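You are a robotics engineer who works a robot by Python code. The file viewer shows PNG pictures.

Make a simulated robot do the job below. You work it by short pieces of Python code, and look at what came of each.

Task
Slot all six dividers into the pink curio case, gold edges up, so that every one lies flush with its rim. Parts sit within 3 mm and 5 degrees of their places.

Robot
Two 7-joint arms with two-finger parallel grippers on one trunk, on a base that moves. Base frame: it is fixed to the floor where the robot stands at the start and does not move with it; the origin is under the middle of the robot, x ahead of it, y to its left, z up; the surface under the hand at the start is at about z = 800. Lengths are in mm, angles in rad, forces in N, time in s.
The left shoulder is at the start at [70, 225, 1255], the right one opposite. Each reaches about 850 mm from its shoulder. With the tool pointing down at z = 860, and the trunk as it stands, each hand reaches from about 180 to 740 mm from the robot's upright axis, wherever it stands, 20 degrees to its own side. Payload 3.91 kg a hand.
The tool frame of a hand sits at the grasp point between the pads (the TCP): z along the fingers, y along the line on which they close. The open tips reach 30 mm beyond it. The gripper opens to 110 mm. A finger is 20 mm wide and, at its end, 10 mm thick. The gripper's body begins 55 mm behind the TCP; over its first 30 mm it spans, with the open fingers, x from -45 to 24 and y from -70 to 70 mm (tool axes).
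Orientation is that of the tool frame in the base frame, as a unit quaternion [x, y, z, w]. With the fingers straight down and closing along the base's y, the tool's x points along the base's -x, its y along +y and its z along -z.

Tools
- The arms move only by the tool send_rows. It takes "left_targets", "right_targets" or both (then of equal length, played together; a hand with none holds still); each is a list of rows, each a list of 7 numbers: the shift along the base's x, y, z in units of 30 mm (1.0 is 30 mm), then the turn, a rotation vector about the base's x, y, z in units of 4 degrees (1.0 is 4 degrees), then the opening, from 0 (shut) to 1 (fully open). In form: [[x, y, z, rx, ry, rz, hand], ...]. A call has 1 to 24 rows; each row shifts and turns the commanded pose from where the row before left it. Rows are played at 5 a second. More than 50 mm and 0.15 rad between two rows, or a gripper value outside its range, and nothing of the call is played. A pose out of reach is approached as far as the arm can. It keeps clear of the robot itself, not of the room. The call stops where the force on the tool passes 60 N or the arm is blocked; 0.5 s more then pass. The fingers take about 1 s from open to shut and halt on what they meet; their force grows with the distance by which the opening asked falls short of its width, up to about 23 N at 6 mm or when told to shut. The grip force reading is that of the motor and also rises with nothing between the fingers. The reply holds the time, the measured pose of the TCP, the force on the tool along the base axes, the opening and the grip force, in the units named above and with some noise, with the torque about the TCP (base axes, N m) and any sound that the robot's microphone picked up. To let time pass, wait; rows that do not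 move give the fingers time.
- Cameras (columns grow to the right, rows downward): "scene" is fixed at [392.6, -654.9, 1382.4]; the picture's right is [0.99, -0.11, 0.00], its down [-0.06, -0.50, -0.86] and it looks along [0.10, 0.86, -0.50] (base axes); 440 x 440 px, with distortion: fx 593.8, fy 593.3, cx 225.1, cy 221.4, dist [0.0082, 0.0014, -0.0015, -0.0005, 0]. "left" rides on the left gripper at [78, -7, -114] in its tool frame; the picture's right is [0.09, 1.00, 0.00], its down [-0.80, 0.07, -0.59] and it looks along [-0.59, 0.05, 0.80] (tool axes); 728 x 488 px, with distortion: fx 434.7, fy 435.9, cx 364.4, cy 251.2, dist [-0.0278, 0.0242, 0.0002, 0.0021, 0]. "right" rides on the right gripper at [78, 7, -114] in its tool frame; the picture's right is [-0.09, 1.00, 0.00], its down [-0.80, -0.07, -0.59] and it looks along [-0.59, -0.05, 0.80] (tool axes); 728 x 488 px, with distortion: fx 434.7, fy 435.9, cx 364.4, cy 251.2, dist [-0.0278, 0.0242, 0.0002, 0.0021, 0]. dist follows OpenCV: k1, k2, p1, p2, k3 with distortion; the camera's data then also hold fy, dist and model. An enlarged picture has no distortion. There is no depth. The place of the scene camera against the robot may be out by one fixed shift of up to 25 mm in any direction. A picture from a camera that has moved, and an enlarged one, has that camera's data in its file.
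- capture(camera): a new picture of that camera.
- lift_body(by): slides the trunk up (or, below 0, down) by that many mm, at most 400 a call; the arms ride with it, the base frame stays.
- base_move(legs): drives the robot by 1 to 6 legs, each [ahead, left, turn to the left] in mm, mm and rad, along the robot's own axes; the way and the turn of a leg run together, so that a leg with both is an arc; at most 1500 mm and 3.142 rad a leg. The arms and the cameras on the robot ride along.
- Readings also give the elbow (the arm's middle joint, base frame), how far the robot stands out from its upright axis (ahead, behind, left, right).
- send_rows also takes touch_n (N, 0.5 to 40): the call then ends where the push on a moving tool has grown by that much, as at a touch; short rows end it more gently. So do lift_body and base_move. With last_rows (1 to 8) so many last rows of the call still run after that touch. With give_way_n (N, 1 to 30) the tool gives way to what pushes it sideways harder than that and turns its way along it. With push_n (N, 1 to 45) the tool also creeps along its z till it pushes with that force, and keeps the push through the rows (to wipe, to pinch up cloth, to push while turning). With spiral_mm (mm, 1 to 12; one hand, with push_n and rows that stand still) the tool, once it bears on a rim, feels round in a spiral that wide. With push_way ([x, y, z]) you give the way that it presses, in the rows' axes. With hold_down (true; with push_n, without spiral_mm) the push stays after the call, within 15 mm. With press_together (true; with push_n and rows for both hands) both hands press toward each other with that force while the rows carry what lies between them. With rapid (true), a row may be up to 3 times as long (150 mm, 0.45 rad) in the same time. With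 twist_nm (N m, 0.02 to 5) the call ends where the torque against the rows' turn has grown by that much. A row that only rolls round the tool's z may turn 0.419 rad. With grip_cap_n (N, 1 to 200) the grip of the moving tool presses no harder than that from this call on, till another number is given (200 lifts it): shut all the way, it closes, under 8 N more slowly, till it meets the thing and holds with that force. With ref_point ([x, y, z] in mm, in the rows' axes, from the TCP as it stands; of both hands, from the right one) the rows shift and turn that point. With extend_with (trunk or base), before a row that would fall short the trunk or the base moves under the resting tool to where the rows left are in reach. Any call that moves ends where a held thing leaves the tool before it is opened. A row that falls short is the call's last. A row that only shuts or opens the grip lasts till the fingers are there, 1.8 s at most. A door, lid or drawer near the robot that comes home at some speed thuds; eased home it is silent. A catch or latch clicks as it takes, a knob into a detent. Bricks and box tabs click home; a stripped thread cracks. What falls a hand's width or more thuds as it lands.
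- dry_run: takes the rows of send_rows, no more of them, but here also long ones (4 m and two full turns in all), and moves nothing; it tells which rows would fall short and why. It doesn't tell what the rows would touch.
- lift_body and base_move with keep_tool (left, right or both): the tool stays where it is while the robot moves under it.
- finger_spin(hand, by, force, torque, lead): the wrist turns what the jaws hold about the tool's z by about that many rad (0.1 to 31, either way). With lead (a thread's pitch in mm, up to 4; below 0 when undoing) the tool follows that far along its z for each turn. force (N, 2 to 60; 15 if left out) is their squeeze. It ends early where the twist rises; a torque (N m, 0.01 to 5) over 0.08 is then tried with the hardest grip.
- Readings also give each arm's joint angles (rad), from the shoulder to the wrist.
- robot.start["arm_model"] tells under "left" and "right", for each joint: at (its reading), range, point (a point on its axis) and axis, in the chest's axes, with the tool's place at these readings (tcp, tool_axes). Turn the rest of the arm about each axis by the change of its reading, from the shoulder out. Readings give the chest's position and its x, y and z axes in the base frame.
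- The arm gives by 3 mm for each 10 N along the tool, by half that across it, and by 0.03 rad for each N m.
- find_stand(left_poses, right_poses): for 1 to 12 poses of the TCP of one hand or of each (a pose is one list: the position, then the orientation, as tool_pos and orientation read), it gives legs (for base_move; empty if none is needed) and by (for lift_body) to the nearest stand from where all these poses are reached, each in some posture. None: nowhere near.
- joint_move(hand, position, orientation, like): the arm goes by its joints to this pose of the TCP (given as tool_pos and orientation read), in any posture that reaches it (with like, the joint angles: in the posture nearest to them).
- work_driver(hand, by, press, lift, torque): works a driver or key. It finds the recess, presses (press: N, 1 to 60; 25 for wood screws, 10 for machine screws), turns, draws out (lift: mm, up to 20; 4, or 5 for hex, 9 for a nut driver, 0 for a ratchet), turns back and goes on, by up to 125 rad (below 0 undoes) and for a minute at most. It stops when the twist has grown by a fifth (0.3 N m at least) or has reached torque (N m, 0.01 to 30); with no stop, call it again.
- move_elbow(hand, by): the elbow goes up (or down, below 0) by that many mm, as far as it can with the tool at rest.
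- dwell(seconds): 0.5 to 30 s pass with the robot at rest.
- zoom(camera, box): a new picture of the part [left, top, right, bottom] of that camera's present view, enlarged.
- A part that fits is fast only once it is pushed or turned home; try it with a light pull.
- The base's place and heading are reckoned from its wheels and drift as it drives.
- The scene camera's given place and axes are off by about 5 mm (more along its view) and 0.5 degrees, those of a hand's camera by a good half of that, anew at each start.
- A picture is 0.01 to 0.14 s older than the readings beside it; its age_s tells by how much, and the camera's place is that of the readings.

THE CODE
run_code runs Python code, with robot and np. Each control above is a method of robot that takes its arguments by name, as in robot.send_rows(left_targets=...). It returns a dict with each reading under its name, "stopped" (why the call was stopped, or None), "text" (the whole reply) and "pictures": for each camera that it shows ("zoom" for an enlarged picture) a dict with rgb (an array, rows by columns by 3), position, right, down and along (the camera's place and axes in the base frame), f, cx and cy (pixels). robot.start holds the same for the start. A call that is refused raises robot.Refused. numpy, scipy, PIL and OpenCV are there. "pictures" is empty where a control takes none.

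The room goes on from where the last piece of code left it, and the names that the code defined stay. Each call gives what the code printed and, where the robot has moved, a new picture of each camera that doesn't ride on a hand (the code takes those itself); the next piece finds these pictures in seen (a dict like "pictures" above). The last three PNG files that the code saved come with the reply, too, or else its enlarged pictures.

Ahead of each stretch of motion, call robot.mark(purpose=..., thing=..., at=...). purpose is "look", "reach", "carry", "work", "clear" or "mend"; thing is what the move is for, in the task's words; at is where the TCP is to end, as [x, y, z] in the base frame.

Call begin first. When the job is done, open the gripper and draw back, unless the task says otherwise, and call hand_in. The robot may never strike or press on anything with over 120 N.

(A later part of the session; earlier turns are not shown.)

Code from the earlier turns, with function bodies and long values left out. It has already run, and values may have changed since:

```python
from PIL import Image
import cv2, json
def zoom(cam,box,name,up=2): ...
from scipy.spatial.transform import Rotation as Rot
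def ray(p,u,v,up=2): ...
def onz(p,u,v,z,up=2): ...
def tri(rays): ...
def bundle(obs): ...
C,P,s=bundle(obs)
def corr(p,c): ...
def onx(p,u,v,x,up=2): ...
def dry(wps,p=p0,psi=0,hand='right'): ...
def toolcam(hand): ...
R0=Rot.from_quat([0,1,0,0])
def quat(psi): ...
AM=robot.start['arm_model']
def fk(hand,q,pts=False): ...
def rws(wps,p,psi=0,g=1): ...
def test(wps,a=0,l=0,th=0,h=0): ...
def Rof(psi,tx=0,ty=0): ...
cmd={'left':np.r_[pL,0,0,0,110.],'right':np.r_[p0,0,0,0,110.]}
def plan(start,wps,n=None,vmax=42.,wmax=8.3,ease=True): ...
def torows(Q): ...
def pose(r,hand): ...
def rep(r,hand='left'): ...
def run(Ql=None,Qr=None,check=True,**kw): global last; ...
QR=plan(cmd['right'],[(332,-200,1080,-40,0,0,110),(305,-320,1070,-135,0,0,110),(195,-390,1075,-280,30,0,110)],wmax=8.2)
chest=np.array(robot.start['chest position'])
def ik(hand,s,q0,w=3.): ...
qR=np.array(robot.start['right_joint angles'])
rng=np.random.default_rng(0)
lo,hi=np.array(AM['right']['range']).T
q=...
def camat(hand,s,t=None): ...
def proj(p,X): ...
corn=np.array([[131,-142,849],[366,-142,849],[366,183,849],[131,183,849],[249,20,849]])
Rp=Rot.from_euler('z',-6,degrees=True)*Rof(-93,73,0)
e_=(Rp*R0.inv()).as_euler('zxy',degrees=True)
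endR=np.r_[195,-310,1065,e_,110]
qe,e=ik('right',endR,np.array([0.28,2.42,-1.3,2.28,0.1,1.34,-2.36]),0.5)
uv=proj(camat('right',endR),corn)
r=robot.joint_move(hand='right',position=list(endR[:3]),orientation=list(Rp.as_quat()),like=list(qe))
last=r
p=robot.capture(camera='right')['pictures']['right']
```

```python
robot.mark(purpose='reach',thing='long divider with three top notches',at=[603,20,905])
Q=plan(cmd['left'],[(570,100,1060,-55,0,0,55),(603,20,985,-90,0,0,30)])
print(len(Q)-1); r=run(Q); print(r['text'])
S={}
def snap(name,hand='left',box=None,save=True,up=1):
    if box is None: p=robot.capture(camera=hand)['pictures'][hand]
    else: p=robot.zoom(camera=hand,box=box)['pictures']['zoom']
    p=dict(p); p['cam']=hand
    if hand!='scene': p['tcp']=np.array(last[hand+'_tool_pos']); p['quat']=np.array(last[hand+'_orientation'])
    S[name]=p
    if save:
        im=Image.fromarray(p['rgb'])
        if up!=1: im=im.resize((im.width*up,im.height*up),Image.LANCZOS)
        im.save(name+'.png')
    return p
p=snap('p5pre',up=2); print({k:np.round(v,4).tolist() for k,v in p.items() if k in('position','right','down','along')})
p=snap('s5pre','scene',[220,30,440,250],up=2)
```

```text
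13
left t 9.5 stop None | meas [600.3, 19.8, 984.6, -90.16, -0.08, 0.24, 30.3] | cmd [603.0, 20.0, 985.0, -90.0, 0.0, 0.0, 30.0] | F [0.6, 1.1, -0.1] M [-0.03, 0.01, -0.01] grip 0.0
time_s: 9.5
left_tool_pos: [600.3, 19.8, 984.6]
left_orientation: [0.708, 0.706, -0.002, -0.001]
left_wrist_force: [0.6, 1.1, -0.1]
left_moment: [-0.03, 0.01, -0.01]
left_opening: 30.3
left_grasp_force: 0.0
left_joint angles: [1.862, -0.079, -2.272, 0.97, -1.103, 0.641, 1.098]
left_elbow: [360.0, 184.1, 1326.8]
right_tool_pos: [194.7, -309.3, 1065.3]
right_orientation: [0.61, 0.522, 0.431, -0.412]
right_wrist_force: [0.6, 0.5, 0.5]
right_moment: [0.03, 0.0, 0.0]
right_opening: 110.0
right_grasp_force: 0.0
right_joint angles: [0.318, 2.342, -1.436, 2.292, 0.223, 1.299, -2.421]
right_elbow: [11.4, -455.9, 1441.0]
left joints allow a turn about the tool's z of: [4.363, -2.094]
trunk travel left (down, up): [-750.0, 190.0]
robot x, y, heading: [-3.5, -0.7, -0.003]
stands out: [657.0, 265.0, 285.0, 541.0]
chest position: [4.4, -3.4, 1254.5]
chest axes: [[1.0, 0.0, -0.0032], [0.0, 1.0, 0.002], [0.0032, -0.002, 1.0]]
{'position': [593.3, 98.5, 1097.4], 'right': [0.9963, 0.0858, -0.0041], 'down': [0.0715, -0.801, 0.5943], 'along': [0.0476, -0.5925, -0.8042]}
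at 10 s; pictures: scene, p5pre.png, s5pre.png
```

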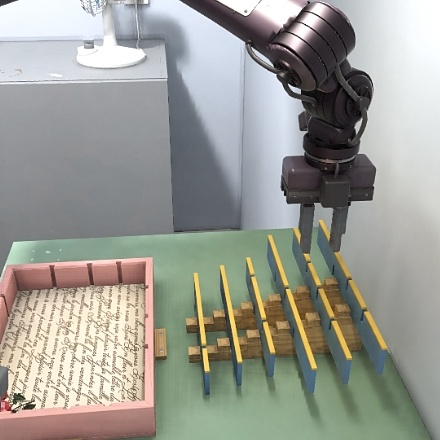

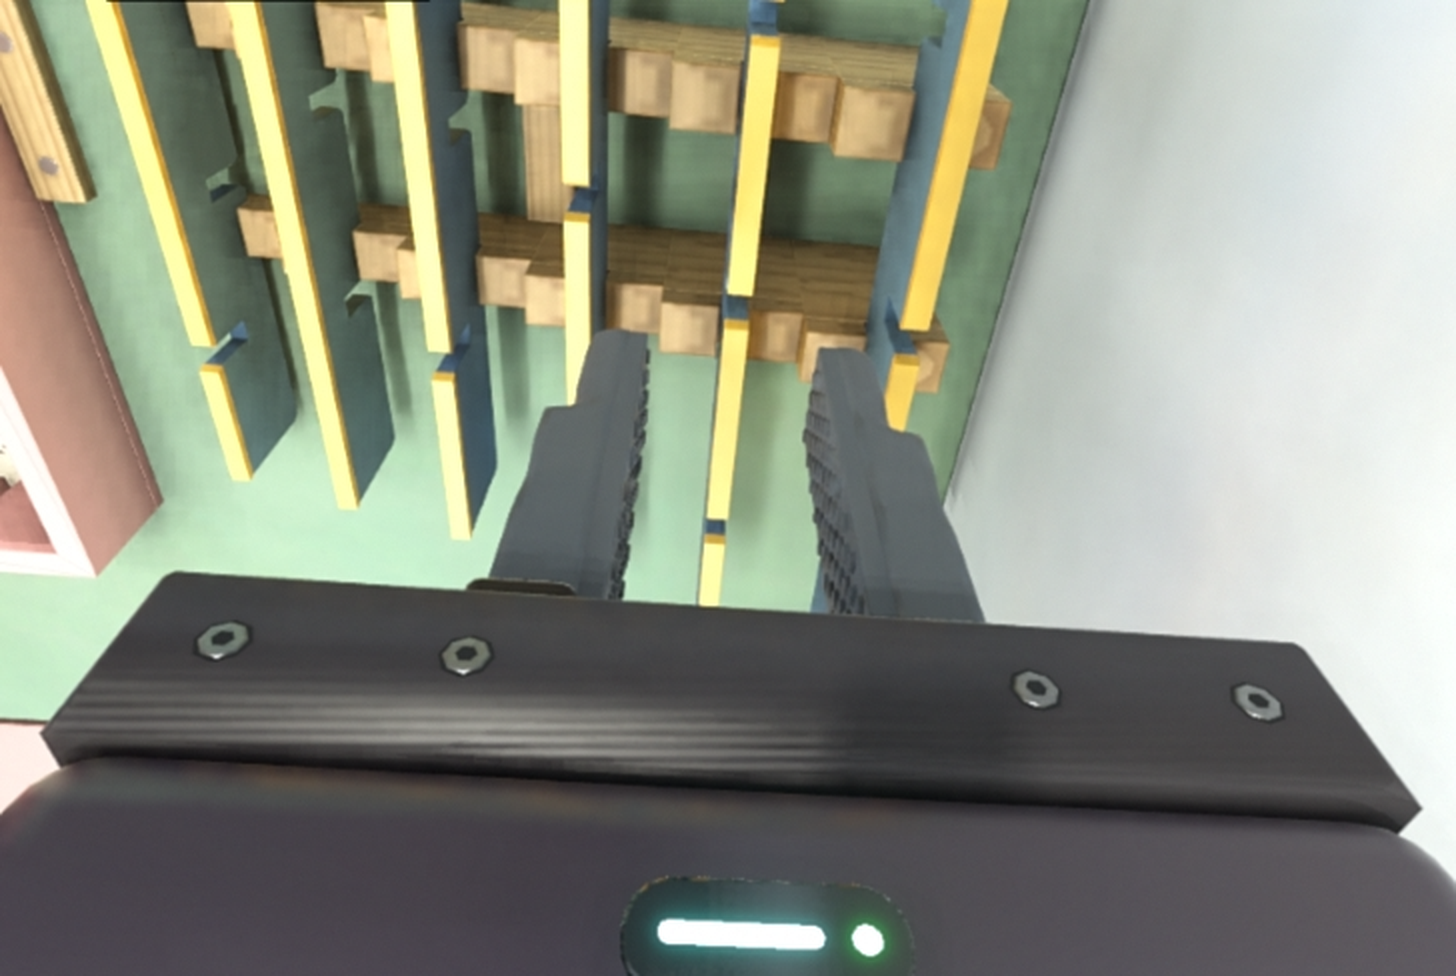

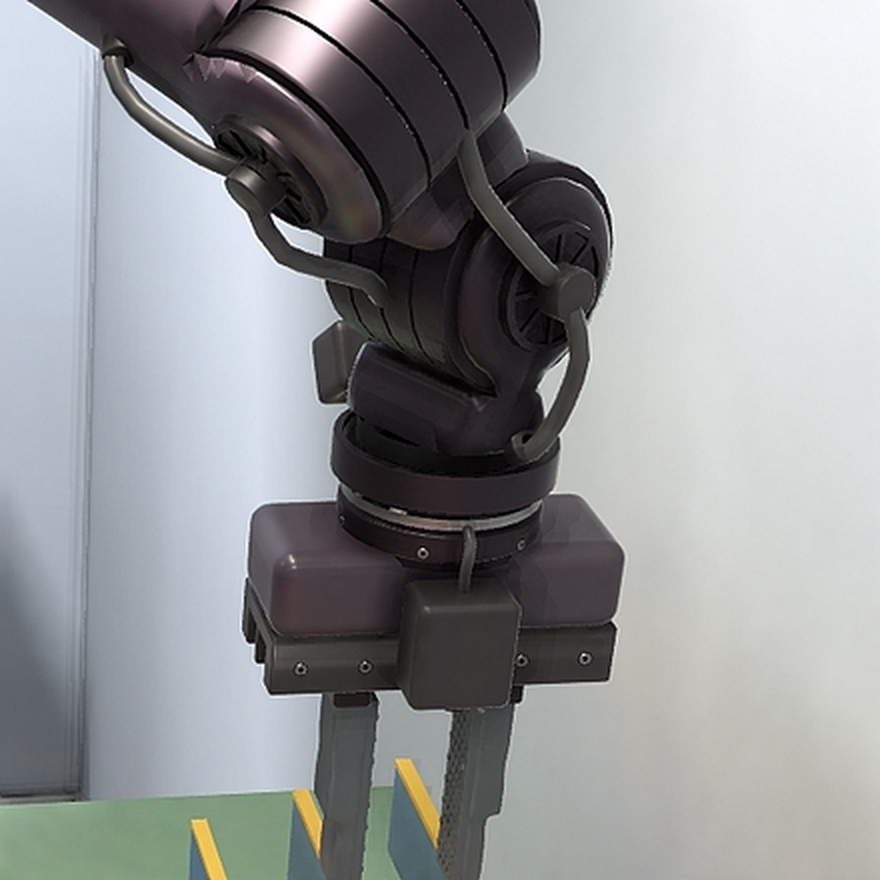

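```python
snap('rc1','right',[335,30,456,111],up=2)
snap('rc2','right',[320,185,530,325],up=2)
snap('sc1','scene',[70,250,144,324],up=2)
```

```text
at 10 s; pictures: rc1.png, rc2.png, sc1.png
```

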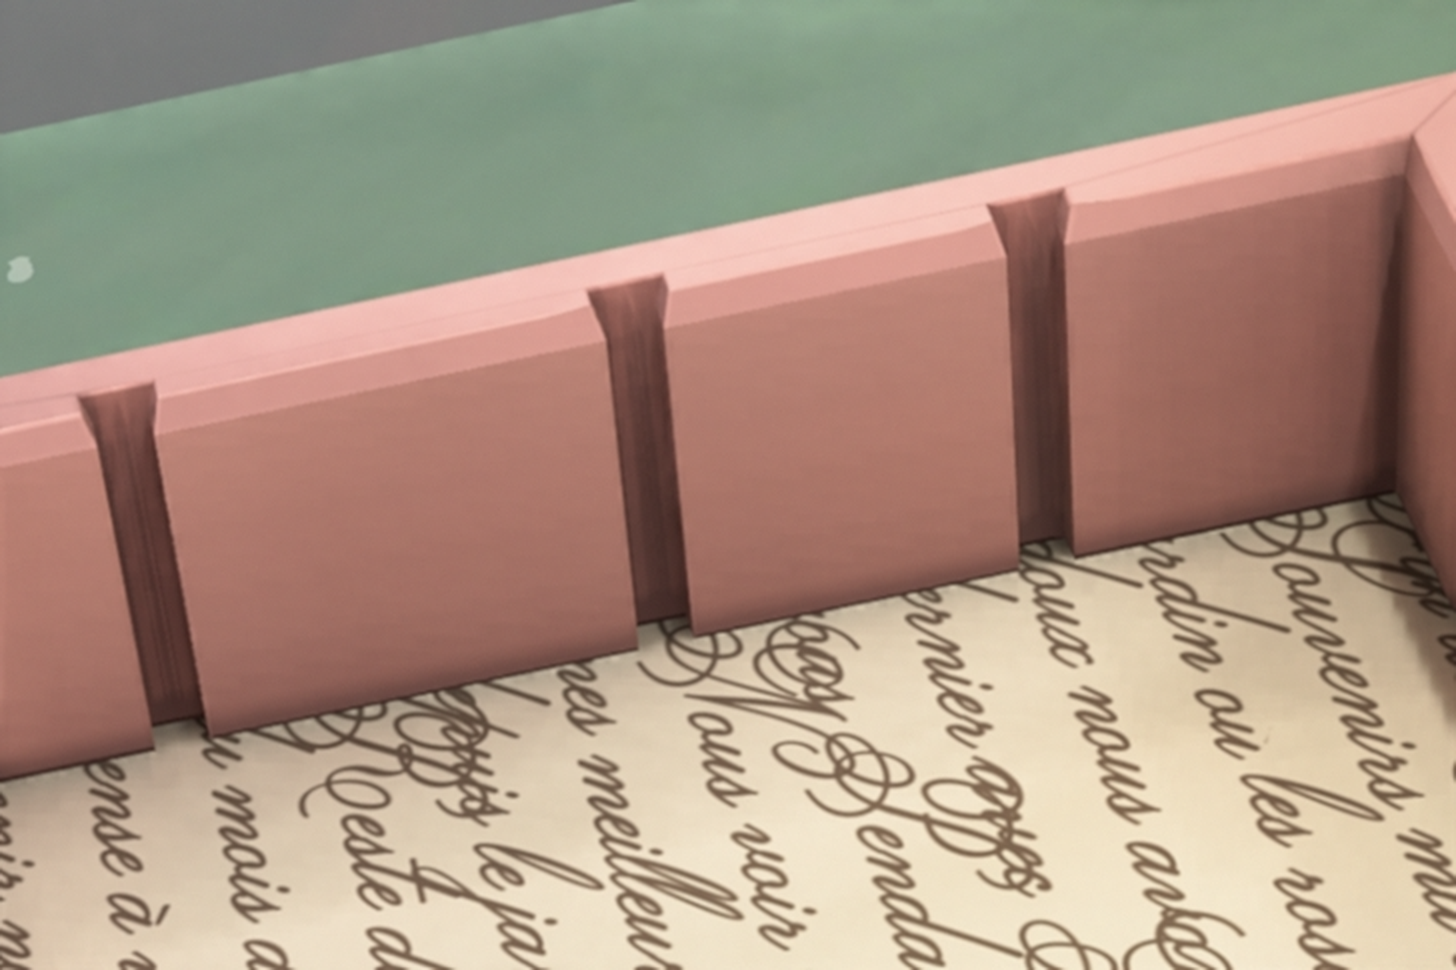

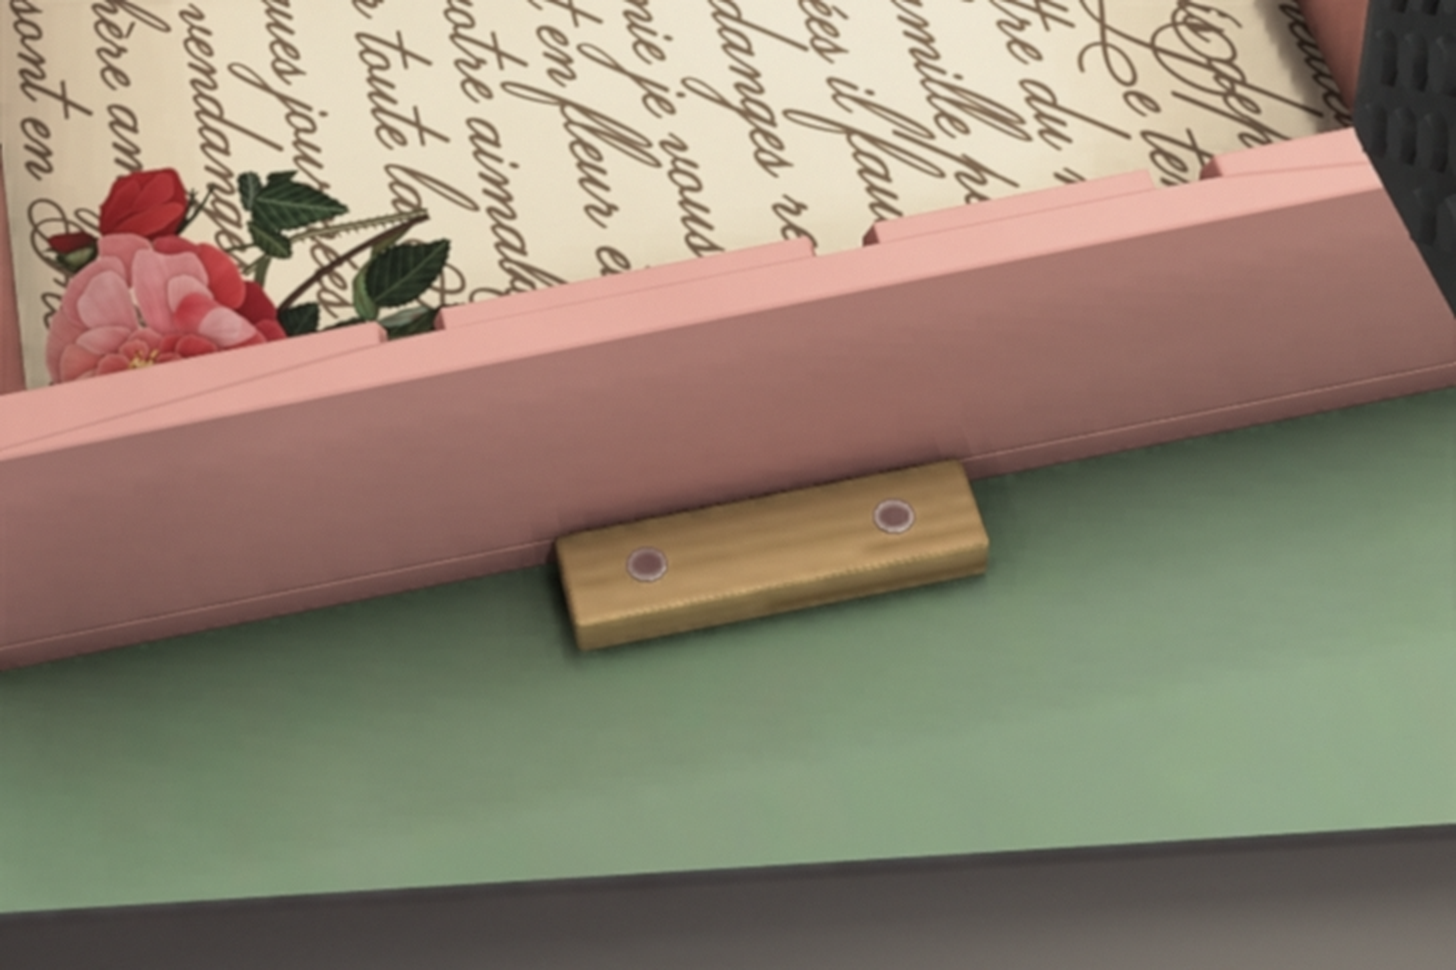

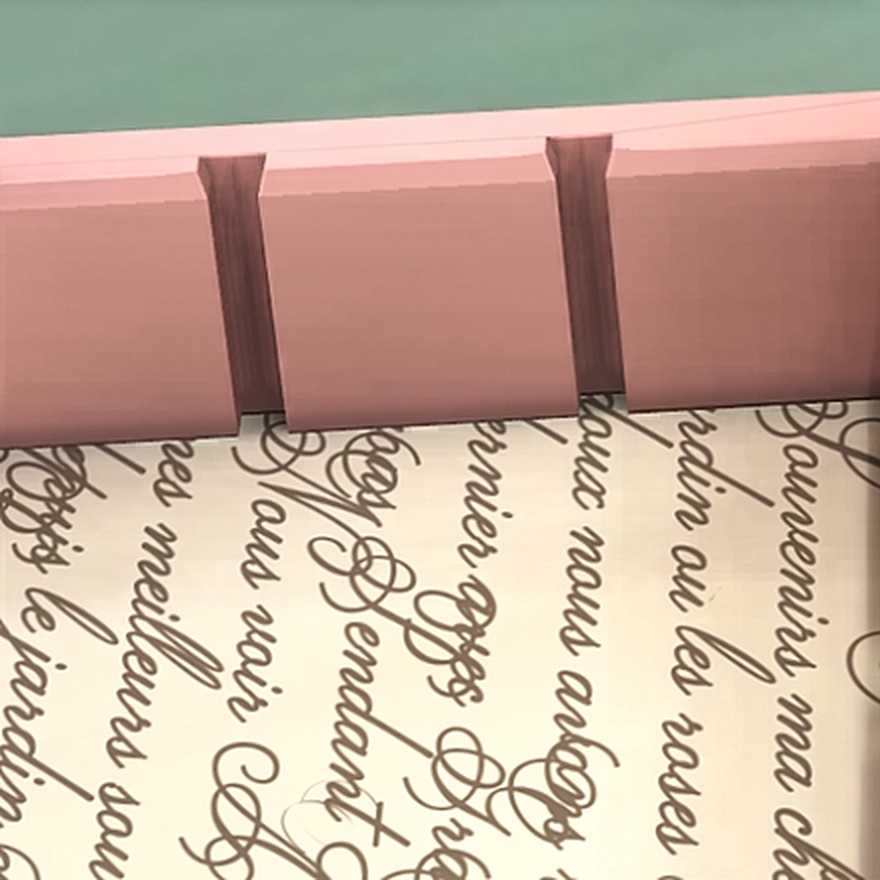

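```python
snap('p5a','left',[250,0,490,161],up=2)
snap('p5b','left',[250,150,490,311],up=2)
snap('p5c','left',[440,0,680,161],up=2)
```

```text
at 10 s; pictures: p5a.png, p5b.png, p5c.png
```

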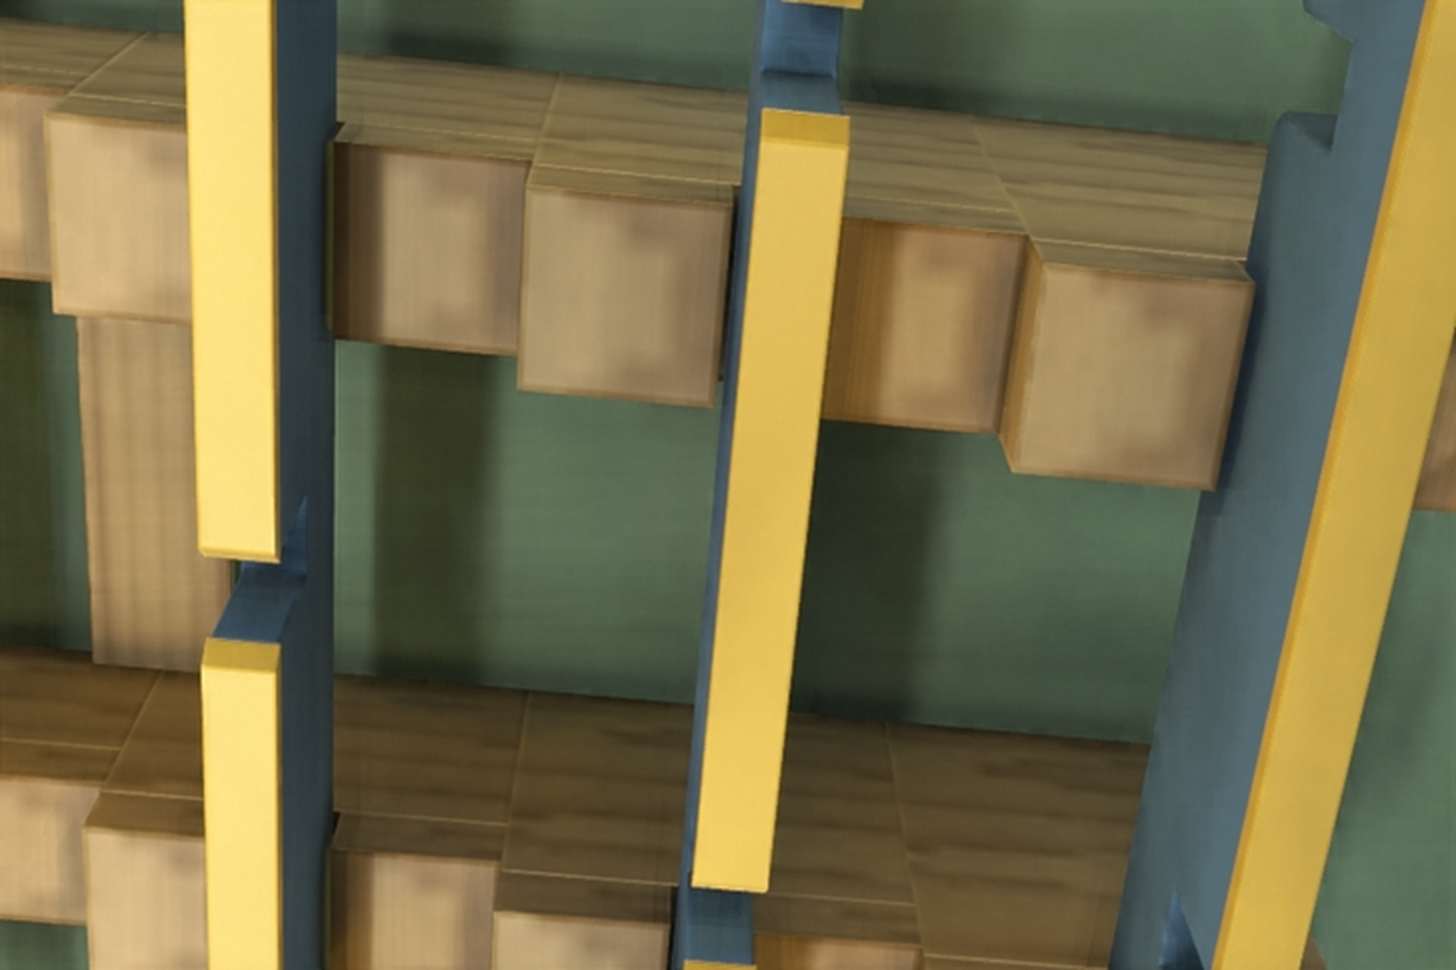

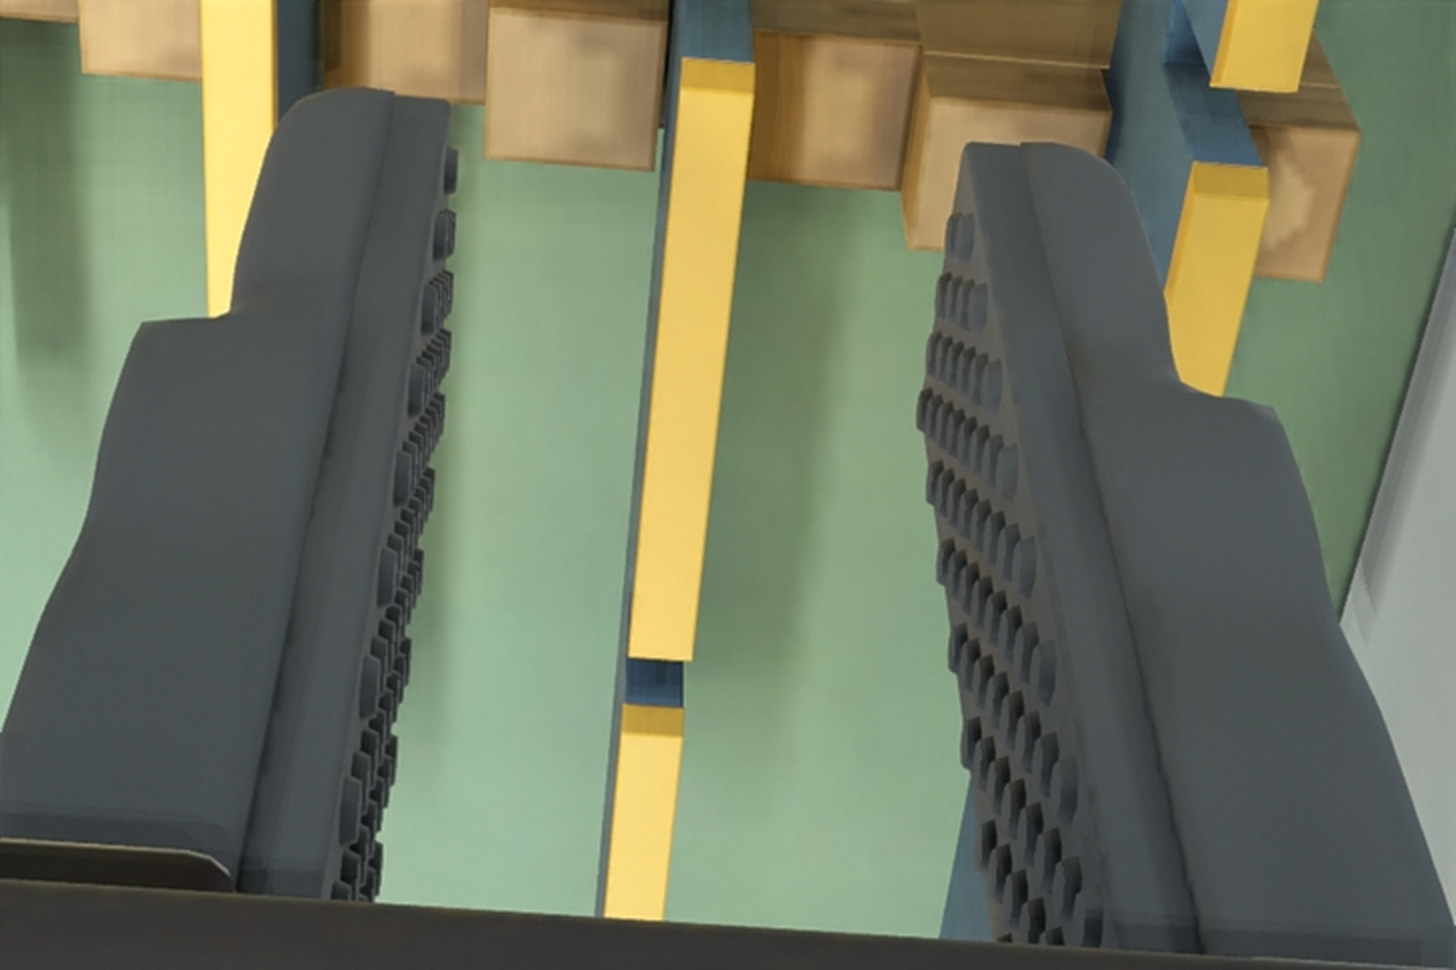

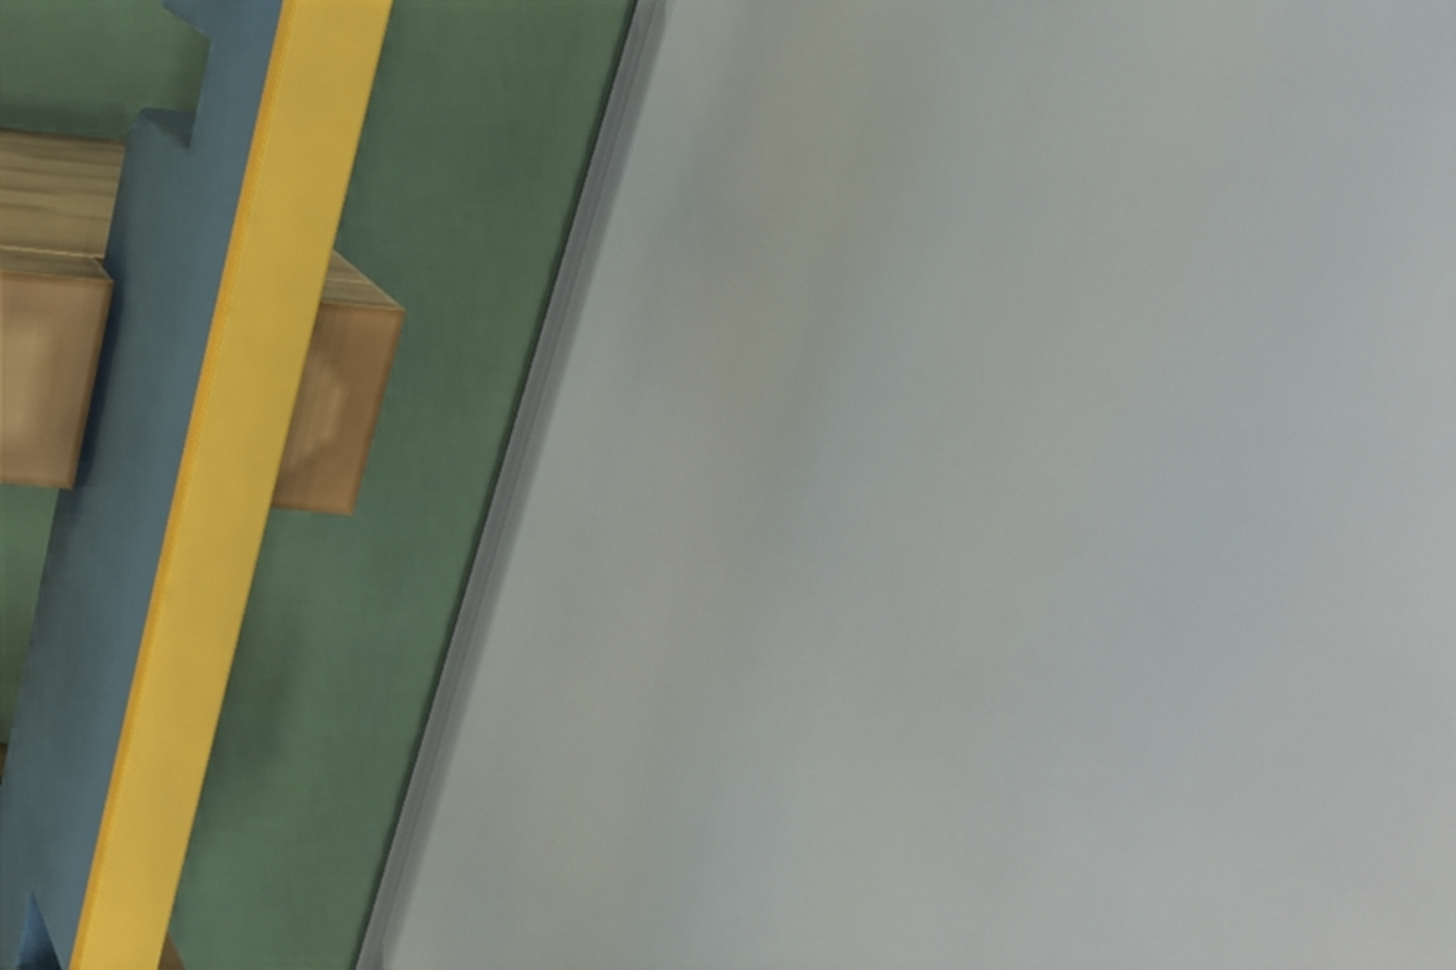

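```python
def tiles(hand,boxes):
    out=[]
    for b in boxes:
        p=dict(robot.zoom(camera=hand,box=[int(v) for v in b])['pictures']['zoom']); out.append(p)
    return out
Ts=tiles('scene',[[x,y,x+80,y+80] for x in (0,42,84) for y in (250,305,360)])
Tr=tiles('right',[[x,y,x+150,y+100] for x in (285,390) for y in (30,110,185)])
for p in Ts[:2]+Tr: print(p['position'],p['along'].round(4).tolist(),p['f'],p['cx'],p['cy'],p['rgb'].shape)
def gray(rgb): return cv2.cvtColor(rgb,cv2.COLOR_RGB2GRAY).astype(np.float32)
GX=np.arange(125,375,0.25); GY=np.arange(-150,190,0.25)
def ortho(pics,z,gx=GX,gy=GY,color=False):
    XX,YY=np.meshgrid(gx,gy); W=np.c_[XX.ravel(),YY.ravel(),np.full(XX.size,z)]
    acc=np.zeros(XX.shape+(3,),np.float32); ws=np.zeros(XX.shape,np.float32)
    for p in pics:
        uv=proj(p,W).astype(np.float32); u=uv[:,0].reshape(XX.shape); v=uv[:,1].reshape(XX.shape)
        h,w=p['rgb'].shape[:2]
        wt=np.clip(np.minimum(np.minimum(u-2,w-3-u),np.minimum(v-2,h-3-v))/30,0,1).astype(np.float32)
        wt*=(((W-p['position'])@p['along'])>20).reshape(XX.shape)
        acc+=cv2.remap(p['rgb'].astype(np.float32),u,v,cv2.INTER_LINEAR)*wt[...,None]; ws+=wt
    return (acc/np.maximum(ws,1e-6)[...,None]).clip(0,255).astype(np.uint8)
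Os=ortho([corr(p,C[0]) for p in Ts],807); Or=ortho(Tr,807)
Image.fromarray(np.hstack([Os,Or])[::-1]).save('o.png')
```

```text
[ 392.6 -654.9 1382.4] [0.0974, 0.8592, -0.5023] 3263.7 1235.3 -157.7 (440, 440, 3)
[ 392.6 -654.9 1382.4] [0.0974, 0.8592, -0.5023] 3263.7 1235.3 -460.3 (440, 440, 3)
[ 197.8 -396.  1170.7] [-0.0256, 0.6042, -0.7964] 2087.0 386.6 1066.8 (485, 728, 3)
[ 197.8 -396.  1170.7] [-0.0256, 0.6042, -0.7964] 2102.6 386.2 684.0 (485, 728, 3)
[ 197.8 -396.  1170.7] [-0.0256, 0.6042, -0.7964] 2106.0 385.7 321.0 (485, 728, 3)
[ 197.8 -396.  1170.7] [-0.0256, 0.6042, -0.7964] 2092.1 -121.8 1068.3 (485, 728, 3)
[ 197.8 -396.  1170.7] [-0.0256, 0.6042, -0.7964] 2101.4 -123.6 683.8 (485, 728, 3)
[ 197.8 -396.  1170.7] [-0.0256, 0.6042, -0.7964] 2106.0 -124.2 321.2 (485, 728, 3)
at 10 s; pictures: o.png
```

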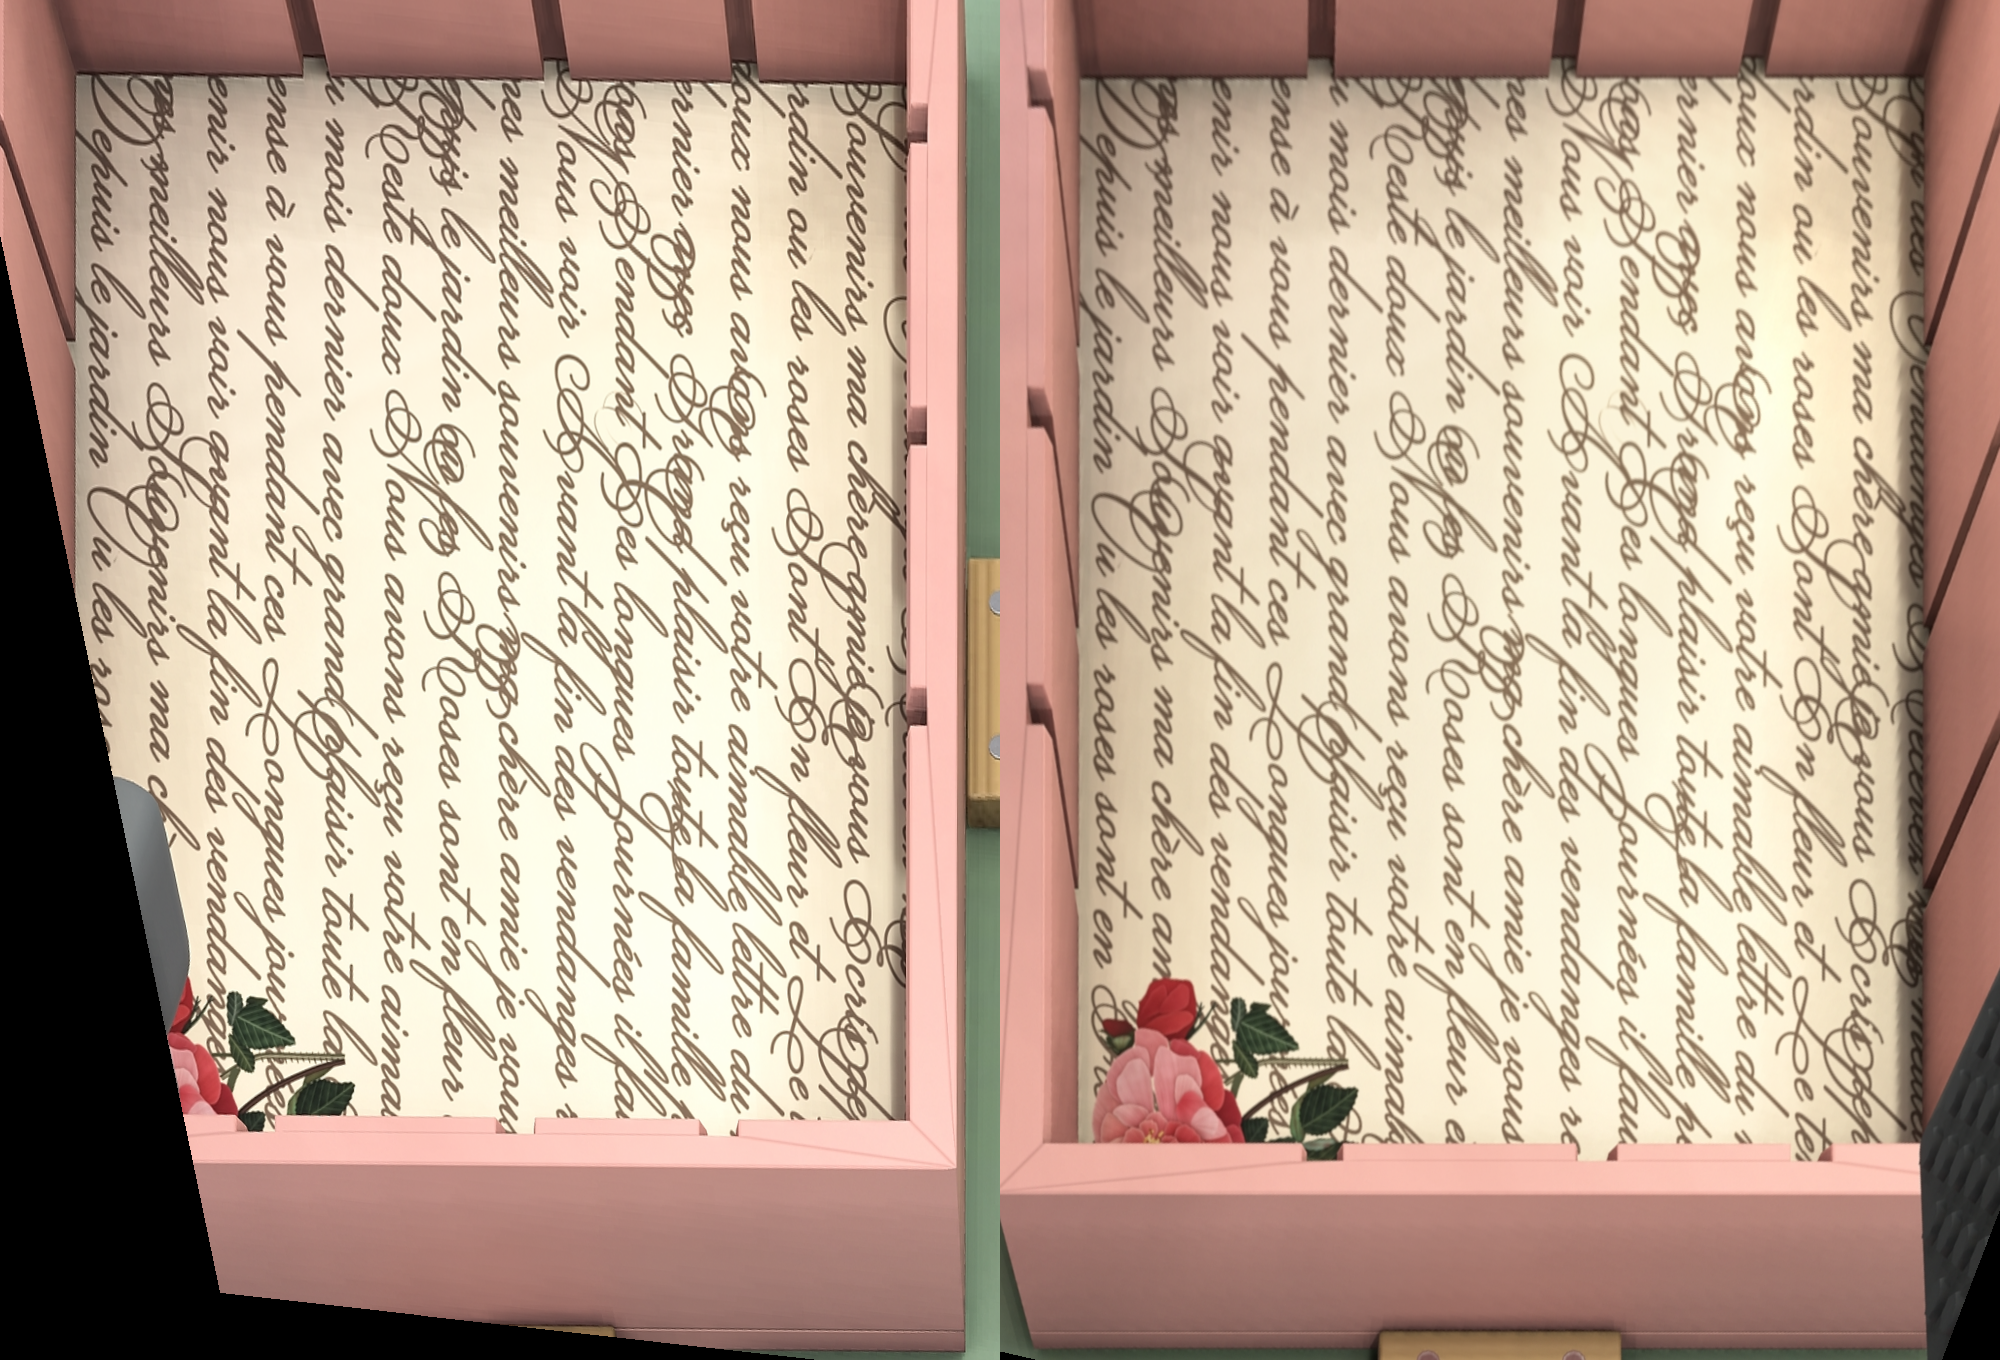

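```python
snap('rc3','right',[240,85,390,185],up=2)
snap('rc4','right',[420,60,570,160],up=2)
snap('sc2','scene',[100,280,180,360],up=2)
```

```text
at 10 s; pictures: rc3.png, rc4.png, sc2.png
```

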